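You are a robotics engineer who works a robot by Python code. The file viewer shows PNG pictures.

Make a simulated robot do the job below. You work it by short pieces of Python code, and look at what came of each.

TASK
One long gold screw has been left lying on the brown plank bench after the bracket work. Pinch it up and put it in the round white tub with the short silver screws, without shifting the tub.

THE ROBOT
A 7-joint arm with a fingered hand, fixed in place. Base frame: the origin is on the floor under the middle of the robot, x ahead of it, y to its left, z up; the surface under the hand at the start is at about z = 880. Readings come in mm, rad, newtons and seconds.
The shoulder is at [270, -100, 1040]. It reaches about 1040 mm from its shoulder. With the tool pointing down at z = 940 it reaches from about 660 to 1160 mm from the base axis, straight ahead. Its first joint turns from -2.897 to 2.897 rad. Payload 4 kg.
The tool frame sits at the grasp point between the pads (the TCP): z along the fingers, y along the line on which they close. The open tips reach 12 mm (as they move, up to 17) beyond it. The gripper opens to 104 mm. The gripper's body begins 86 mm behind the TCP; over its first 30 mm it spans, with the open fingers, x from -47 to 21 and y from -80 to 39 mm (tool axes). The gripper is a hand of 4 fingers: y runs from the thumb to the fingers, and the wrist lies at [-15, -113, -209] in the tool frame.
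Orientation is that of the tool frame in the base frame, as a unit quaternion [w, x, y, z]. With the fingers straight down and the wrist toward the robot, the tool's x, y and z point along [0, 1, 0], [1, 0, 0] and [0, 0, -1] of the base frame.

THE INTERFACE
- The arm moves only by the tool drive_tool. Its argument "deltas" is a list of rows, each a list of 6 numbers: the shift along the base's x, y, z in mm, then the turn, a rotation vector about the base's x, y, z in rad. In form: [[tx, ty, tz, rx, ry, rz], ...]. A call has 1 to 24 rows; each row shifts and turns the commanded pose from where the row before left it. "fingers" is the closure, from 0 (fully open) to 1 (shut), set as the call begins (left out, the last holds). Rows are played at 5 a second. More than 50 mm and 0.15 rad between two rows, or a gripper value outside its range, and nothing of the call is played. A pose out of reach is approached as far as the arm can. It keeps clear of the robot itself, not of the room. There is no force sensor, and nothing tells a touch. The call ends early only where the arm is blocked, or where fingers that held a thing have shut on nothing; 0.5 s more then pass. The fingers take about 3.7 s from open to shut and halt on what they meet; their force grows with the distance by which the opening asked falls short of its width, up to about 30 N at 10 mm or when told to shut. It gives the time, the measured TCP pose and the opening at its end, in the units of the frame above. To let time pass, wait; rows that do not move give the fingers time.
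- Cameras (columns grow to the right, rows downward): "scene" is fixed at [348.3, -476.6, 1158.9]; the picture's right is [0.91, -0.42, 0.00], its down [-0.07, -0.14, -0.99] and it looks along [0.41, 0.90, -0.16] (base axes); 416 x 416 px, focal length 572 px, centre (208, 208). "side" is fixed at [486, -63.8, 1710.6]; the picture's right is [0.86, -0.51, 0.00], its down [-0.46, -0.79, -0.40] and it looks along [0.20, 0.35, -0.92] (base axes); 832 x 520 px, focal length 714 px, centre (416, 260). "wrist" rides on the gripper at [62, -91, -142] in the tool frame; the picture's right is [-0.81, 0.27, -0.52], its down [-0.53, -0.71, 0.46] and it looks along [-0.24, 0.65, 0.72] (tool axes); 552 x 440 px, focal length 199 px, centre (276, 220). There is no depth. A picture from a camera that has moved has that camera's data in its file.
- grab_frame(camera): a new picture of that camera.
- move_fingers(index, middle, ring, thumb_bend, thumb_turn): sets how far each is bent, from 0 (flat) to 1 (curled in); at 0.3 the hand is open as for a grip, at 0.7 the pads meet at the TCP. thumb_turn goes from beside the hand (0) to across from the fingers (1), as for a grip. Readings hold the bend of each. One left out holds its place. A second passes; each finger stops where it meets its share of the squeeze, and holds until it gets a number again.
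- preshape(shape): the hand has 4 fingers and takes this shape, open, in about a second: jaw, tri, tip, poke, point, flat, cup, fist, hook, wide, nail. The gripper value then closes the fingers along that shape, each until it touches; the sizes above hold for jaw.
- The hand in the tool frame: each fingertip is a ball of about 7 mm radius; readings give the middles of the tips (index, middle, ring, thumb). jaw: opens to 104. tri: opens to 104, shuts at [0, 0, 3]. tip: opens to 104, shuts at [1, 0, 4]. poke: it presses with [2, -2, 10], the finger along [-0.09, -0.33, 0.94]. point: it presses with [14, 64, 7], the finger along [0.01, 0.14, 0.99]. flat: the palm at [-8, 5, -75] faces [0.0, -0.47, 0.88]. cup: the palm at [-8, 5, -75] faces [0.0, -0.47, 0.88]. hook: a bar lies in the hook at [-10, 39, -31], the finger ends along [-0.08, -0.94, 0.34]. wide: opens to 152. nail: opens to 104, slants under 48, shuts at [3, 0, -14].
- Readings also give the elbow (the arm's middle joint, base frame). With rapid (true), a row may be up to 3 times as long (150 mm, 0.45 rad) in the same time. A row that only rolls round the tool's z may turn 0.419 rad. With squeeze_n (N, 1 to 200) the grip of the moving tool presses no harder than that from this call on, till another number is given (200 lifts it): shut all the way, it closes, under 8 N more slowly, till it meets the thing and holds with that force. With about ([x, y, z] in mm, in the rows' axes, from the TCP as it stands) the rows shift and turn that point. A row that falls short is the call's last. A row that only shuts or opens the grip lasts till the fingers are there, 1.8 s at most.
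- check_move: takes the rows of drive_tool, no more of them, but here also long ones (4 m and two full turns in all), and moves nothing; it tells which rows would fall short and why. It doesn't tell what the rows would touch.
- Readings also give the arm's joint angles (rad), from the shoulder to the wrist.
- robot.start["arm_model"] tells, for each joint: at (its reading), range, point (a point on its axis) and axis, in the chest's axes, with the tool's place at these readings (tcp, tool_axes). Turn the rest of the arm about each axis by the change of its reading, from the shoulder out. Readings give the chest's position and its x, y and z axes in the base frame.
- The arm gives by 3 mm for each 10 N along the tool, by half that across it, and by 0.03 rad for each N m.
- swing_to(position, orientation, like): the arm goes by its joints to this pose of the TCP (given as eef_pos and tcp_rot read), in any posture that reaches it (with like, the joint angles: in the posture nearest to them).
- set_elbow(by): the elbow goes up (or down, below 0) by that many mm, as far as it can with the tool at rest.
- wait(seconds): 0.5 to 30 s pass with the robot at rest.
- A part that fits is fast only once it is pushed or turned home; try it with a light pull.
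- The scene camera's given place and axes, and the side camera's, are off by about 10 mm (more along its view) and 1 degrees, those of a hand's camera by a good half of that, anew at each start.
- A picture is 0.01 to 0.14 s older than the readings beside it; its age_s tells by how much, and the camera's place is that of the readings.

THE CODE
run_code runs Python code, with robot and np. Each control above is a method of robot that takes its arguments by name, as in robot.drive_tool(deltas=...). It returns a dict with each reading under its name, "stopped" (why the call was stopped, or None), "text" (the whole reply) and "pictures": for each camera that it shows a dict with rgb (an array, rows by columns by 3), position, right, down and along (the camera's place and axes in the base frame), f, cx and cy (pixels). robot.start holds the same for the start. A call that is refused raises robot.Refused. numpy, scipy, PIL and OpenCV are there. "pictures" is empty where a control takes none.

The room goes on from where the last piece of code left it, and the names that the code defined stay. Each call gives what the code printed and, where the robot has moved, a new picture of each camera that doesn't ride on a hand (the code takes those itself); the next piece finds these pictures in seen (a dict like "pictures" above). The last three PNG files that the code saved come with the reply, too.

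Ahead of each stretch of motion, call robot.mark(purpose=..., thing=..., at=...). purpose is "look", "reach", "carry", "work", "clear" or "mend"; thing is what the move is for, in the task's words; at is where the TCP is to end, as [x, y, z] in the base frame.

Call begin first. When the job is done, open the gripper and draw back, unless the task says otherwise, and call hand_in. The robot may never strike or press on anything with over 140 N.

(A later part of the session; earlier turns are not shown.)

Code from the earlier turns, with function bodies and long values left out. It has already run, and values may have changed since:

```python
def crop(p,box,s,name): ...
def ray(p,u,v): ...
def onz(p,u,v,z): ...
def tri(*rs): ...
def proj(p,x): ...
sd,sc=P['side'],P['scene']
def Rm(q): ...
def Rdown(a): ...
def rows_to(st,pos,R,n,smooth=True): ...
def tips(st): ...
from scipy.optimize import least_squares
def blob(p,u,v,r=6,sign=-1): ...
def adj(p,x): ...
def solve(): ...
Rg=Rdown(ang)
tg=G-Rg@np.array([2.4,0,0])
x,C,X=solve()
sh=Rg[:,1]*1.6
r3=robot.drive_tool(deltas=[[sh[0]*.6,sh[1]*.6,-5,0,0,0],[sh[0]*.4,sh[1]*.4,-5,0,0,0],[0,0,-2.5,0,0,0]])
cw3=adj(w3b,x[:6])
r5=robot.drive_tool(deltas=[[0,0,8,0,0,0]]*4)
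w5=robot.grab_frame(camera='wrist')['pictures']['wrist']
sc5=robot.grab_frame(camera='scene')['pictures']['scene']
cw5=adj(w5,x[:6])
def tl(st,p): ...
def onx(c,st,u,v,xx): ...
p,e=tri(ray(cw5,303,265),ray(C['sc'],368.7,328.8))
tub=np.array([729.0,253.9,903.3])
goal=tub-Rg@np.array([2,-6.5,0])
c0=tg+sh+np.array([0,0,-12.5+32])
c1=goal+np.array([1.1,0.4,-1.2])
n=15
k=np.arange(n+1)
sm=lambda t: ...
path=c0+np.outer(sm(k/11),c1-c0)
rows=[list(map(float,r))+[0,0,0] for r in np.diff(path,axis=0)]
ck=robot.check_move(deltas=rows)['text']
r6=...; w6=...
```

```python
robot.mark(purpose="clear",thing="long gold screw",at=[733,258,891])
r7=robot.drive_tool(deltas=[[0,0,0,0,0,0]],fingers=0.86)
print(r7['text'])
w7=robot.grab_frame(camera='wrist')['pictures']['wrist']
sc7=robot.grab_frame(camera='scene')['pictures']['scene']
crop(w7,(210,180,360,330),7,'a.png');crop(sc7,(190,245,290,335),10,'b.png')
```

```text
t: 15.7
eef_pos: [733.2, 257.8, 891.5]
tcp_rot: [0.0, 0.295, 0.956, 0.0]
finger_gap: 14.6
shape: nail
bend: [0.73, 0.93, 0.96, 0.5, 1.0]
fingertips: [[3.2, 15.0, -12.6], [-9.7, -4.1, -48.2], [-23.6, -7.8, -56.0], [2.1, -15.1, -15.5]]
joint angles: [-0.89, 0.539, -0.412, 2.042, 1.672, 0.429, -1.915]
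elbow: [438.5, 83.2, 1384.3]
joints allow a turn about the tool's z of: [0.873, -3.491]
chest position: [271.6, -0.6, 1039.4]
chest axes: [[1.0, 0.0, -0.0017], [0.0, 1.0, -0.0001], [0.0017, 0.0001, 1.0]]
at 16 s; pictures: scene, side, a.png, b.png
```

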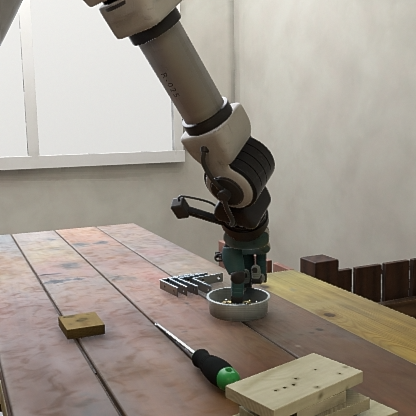

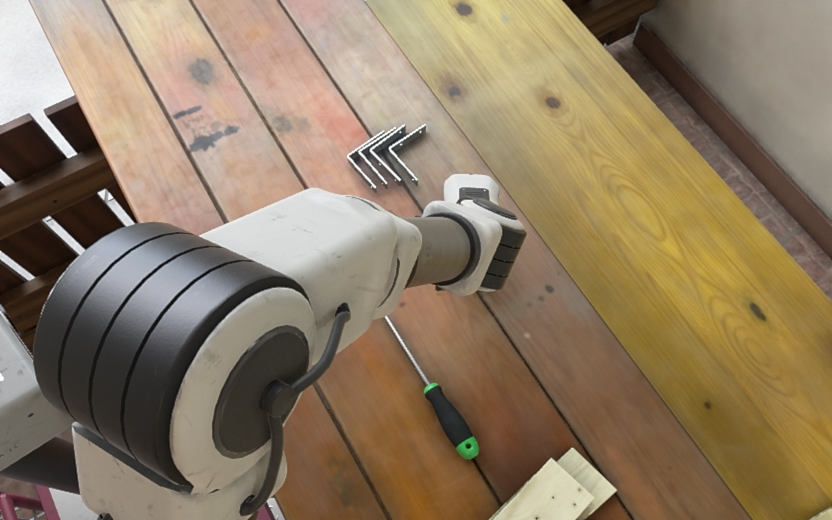

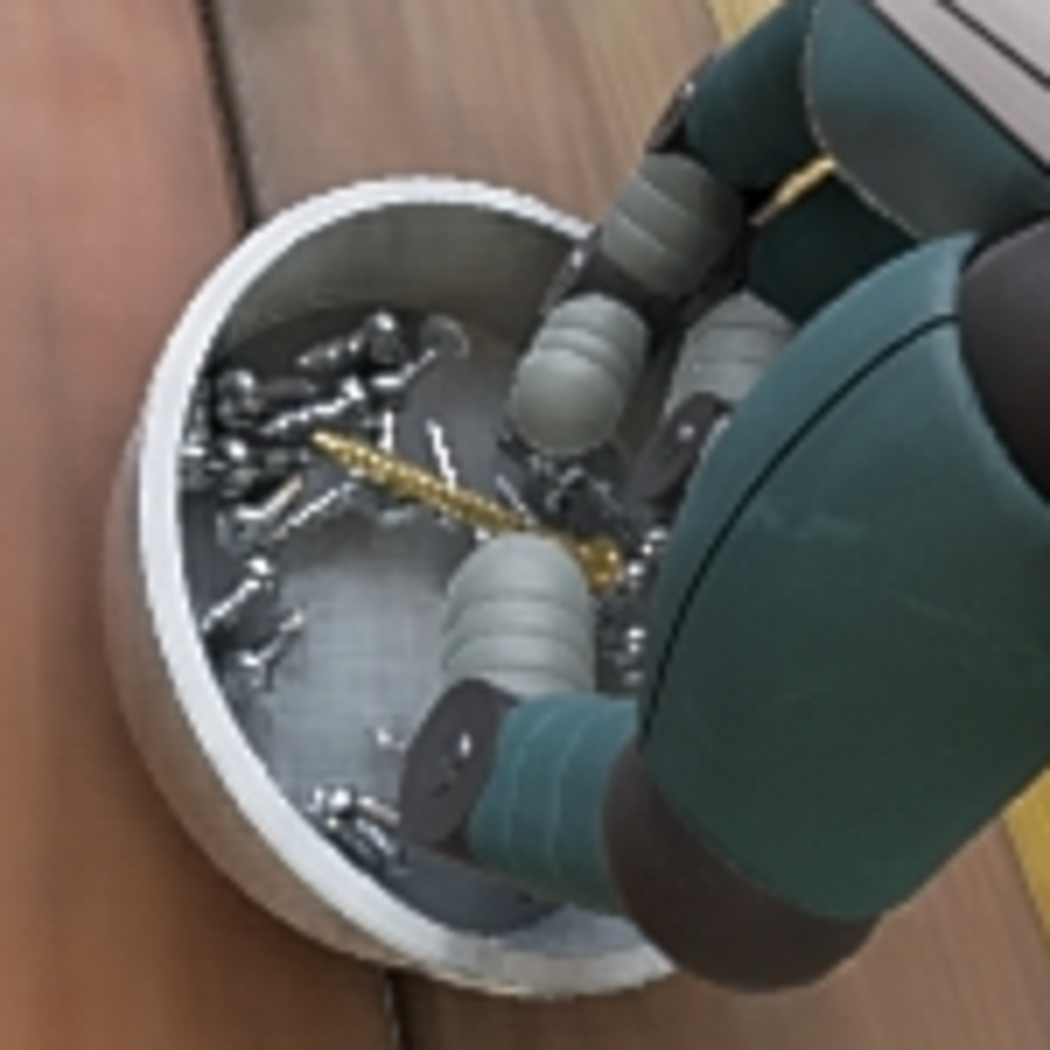

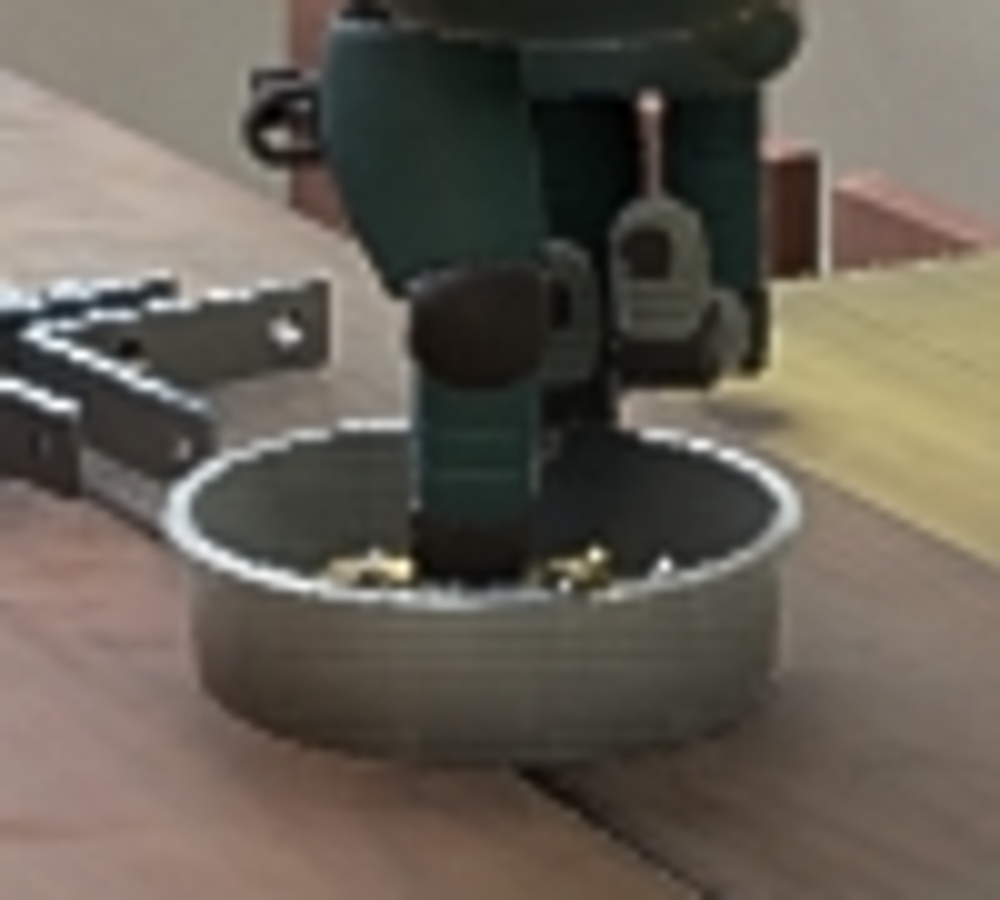

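```python
from scipy.ndimage import map_coordinates
def rimfit(w,cam,c0,angs,z=903.3):
    g=w['rgb'].astype(float).min(2);pts=[]
    for a in angs:
        rr=np.arange(37,55,.2);Q=np.c_[c0[0]+rr*np.cos(a),c0[1]+rr*np.sin(a),np.full_like(rr,z)]
        uv=np.array([proj(cam,q) for q in Q])-.5
        v=map_coordinates(g,[uv[:,1],uv[:,0]],order=1)
        if v.max()<175: continue
        ww=np.clip(v-(v.max()-25),0,None);pts.append((Q[:,:2]*ww[:,None]).sum(0)/ww.sum())
    pts=np.array(pts)
    o=least_squares(lambda p:np.linalg.norm(pts-p[:2],axis=1)-p[2],[*c0[:2],46],loss='soft_l1',f_scale=.4)
    return o.x,len(pts),np.median(abs(o.fun))
A=np.radians(np.arange(60,250,4))
w7b=robot.grab_frame(camera='wrist')['pictures']['wrist']
for w,st,c in [(w6,r6,tub),(w7,r7,tub+Rg[:,1]*4),(w7b,r7,tub+Rg[:,1]*4)]:
    f=rimfit(w,adj(w,x[:6]),c,A);print(f,tl(st,np.r_[f[0][:2],903.3]))
print(rimfit(sd,C['sd'],tub,np.radians(np.arange(0,360,5))))
crop(w7b,(0,0,552,440),2,'a.png');crop(w6,(0,0,552,440),2,'b.png')
```

```text
(array([730.3, 252.3,  46.5]), 47, np.float64(0.09073180762020172)) [ -0.7  -6.3 -12. ]
(array([732.5, 255.5,  46.5]), 45, np.float64(0.07849910496083368)) [ -0.7  -2.3 -11.8]
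(array([732.6, 255.6,  46.5]), 46, np.float64(0.07971385664428254)) [ -0.8  -2.2 -11.8]
(array([728.9, 254.3,  46.2]), 72, np.float64(0.07005367377681537))
at 19 s; pictures: a.png, b.png
```

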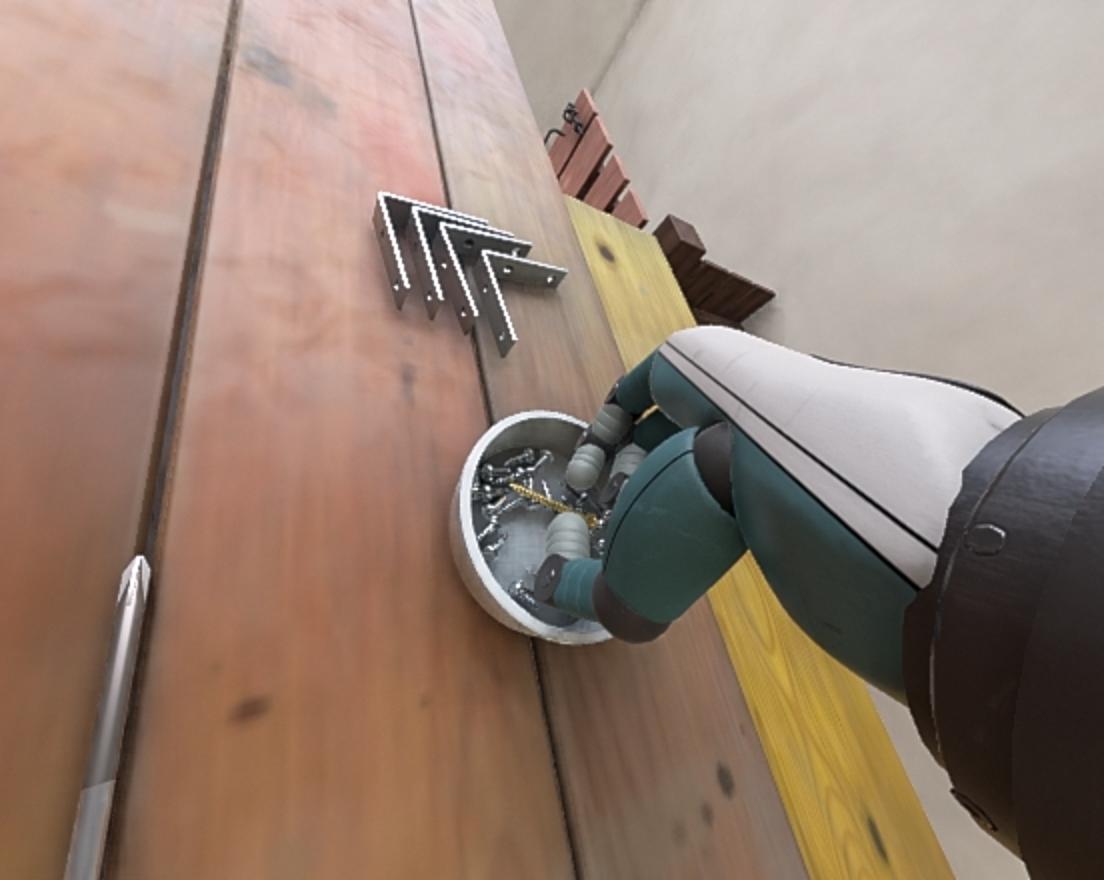

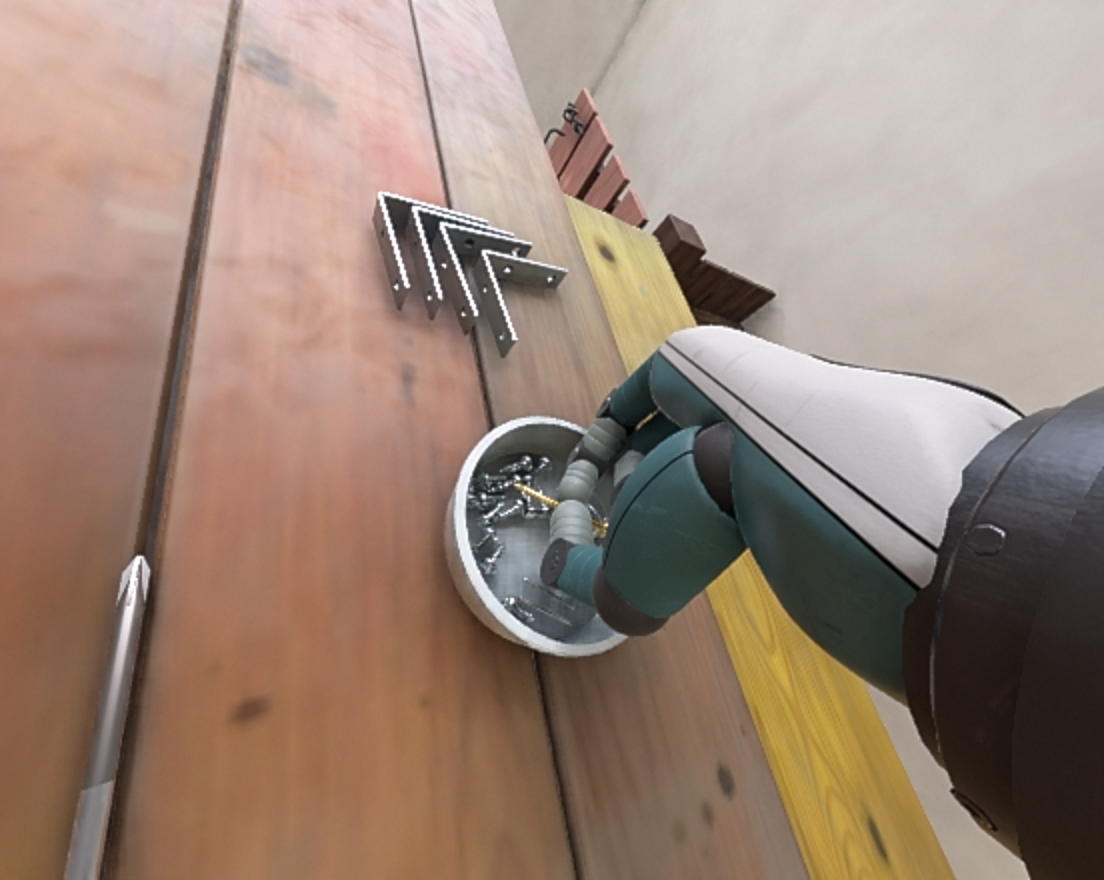

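```python
robot.mark(purpose="clear",thing="round white tub",at=[733,258,1030])
r8=robot.drive_tool(deltas=[[0,0,d,0,0,0] for d in (6,12,16)])
r9=robot.drive_tool(deltas=[[0,0,d,0,0,0] for d in (14,14,14,13,12,10,8,7,5,4,2,1)],fingers=0.0)
print(r9['text'])
w9=robot.grab_frame(camera='wrist')['pictures']['wrist']
sc9=robot.grab_frame(camera='scene')['pictures']['scene']
cw9=adj(w9,x[:6]);u,v=proj(cw9,tub).astype(int)
crop(w9,(u-55,v-55,u+55,v+55),9,'a.png');crop(sc9,(190,245,290,335),10,'b.png');crop(w9,(0,0,552,440),2,'c.png')
print(rimfit(w9,cw9,tub+Rg[:,1]*4,np.radians(np.arange(0,360,5))))
```

```text
t: 22.7
eef_pos: [733.9, 258.4, 1030.0]
tcp_rot: [0.0, 0.295, 0.956, 0.0]
finger_gap: 92.5
shape: nail
bend: [0.32, 0.93, 0.95, 0.17, 0.98]
fingertips: [[0.9, 58.5, 2.7], [-8.4, -3.5, -47.2], [-23.6, -7.8, -56.0], [-0.6, -59.5, 1.0]]
joint angles: [-1.072, 0.344, -0.625, 1.927, 1.023, 0.539, -1.241]
elbow: [374.8, 41.3, 1427.4]
joints allow a turn about the tool's z of: [0.524, -3.142]
chest position: [271.5, -0.7, 1039.4]
chest axes: [[1.0, 0.0, -0.0016], [0.0, 1.0, 0.0], [0.0016, 0.0, 1.0]]
(array([730.4, 256.5,  45.9]), 72, np.float64(0.08195689623061497))
at 23 s; pictures: scene, side, a.png, b.png, c.png
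```

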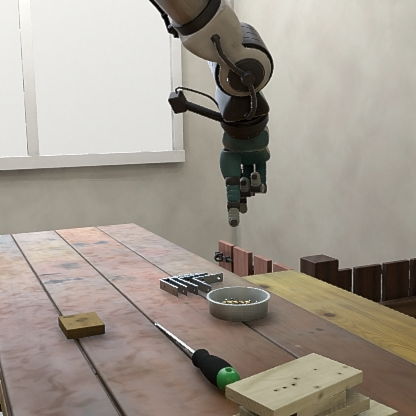

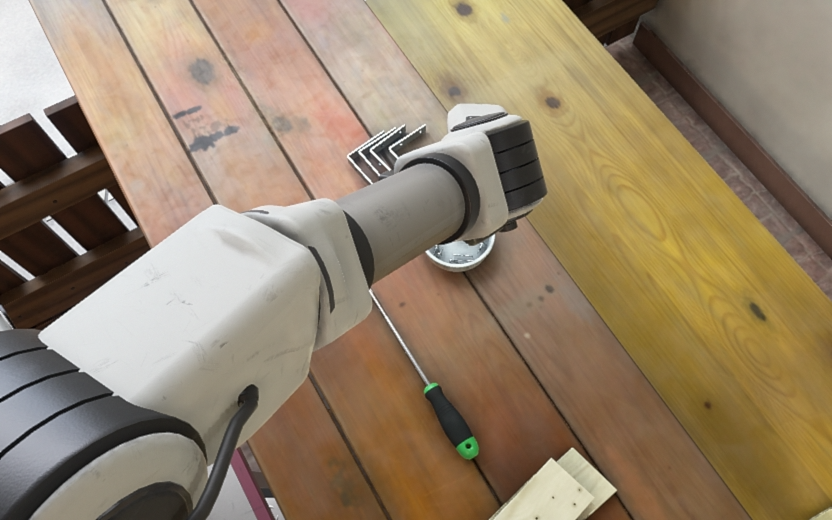

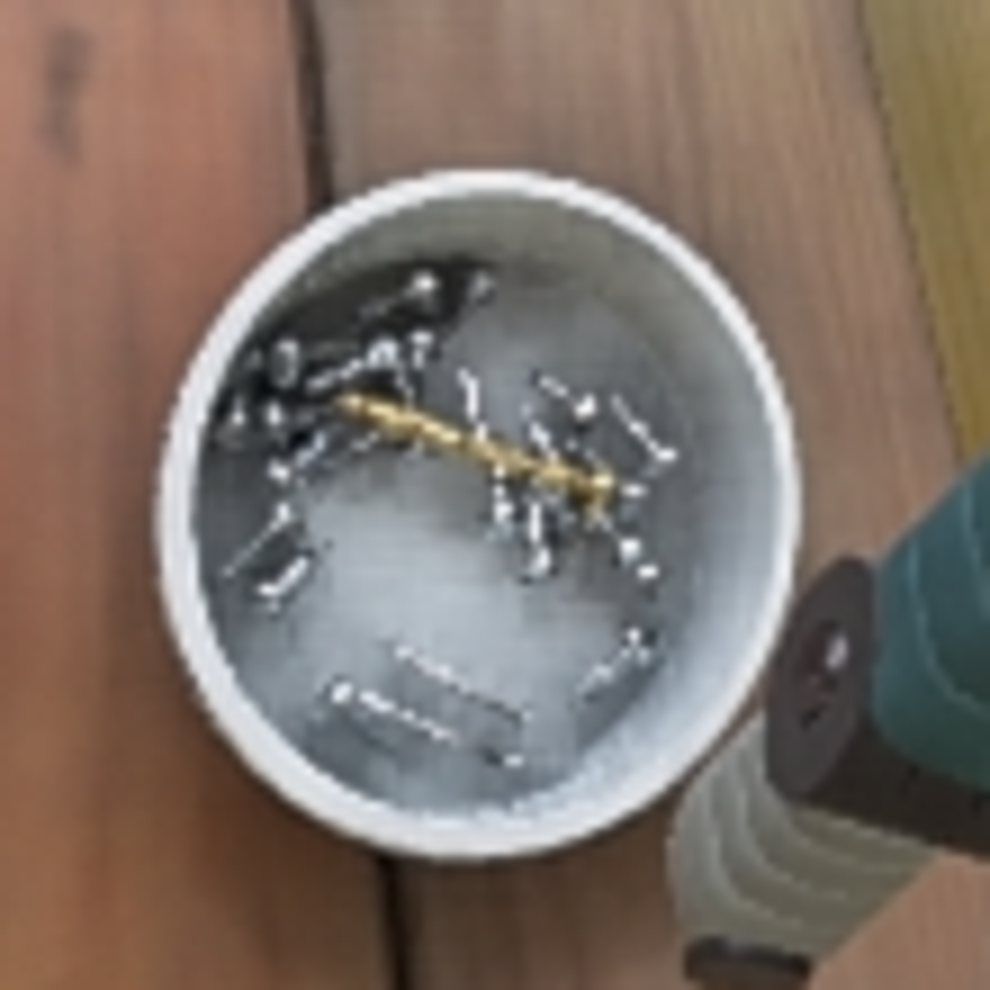

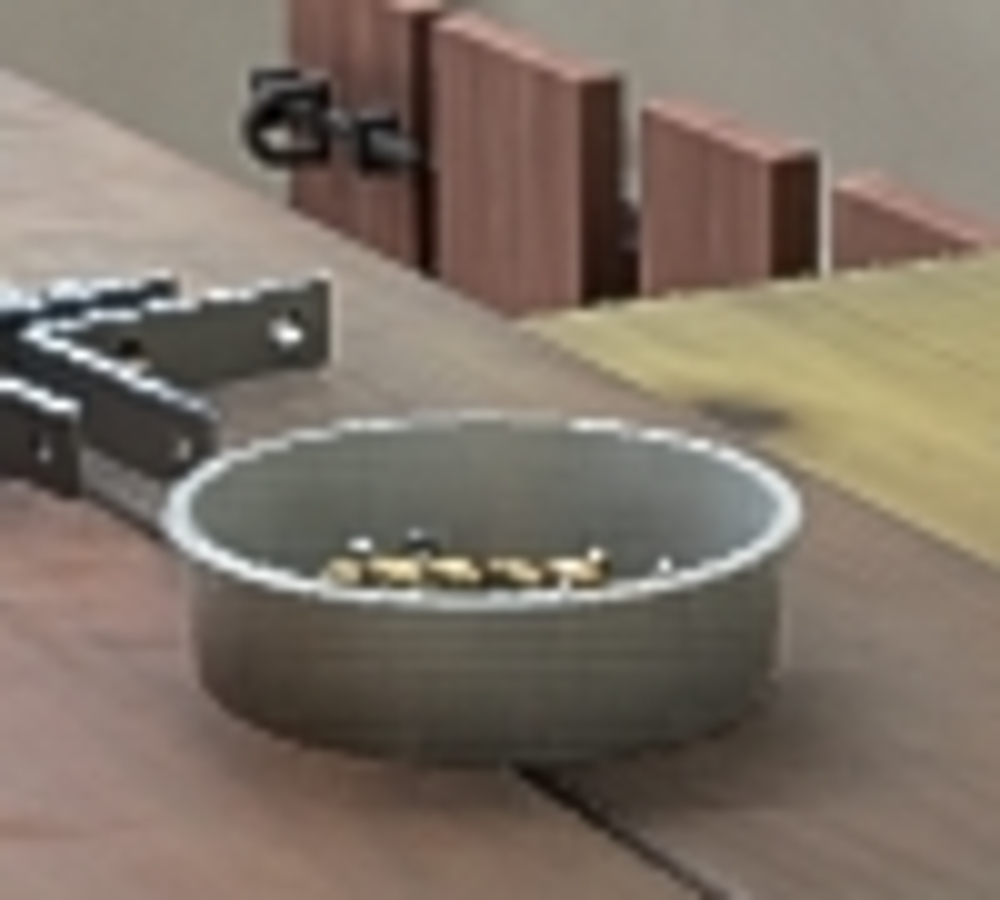

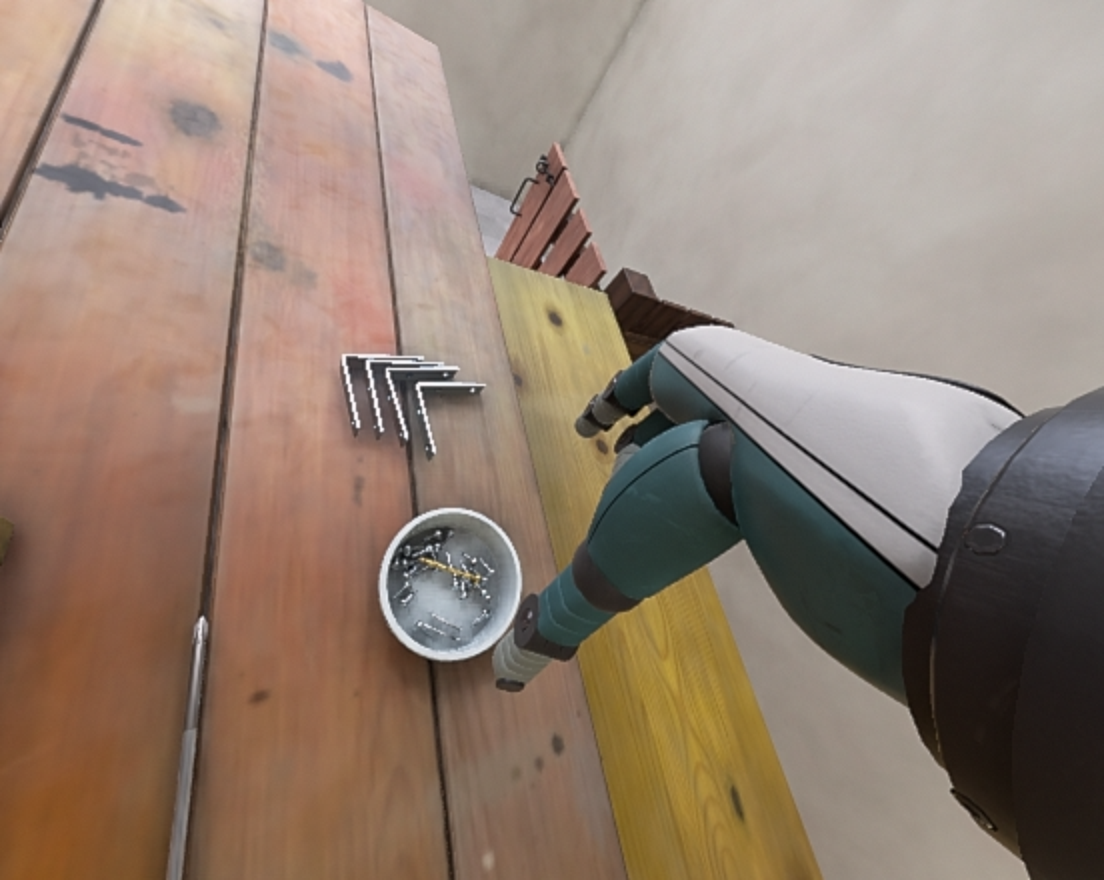

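Request:
hand_in()

```text
Handed in.
```

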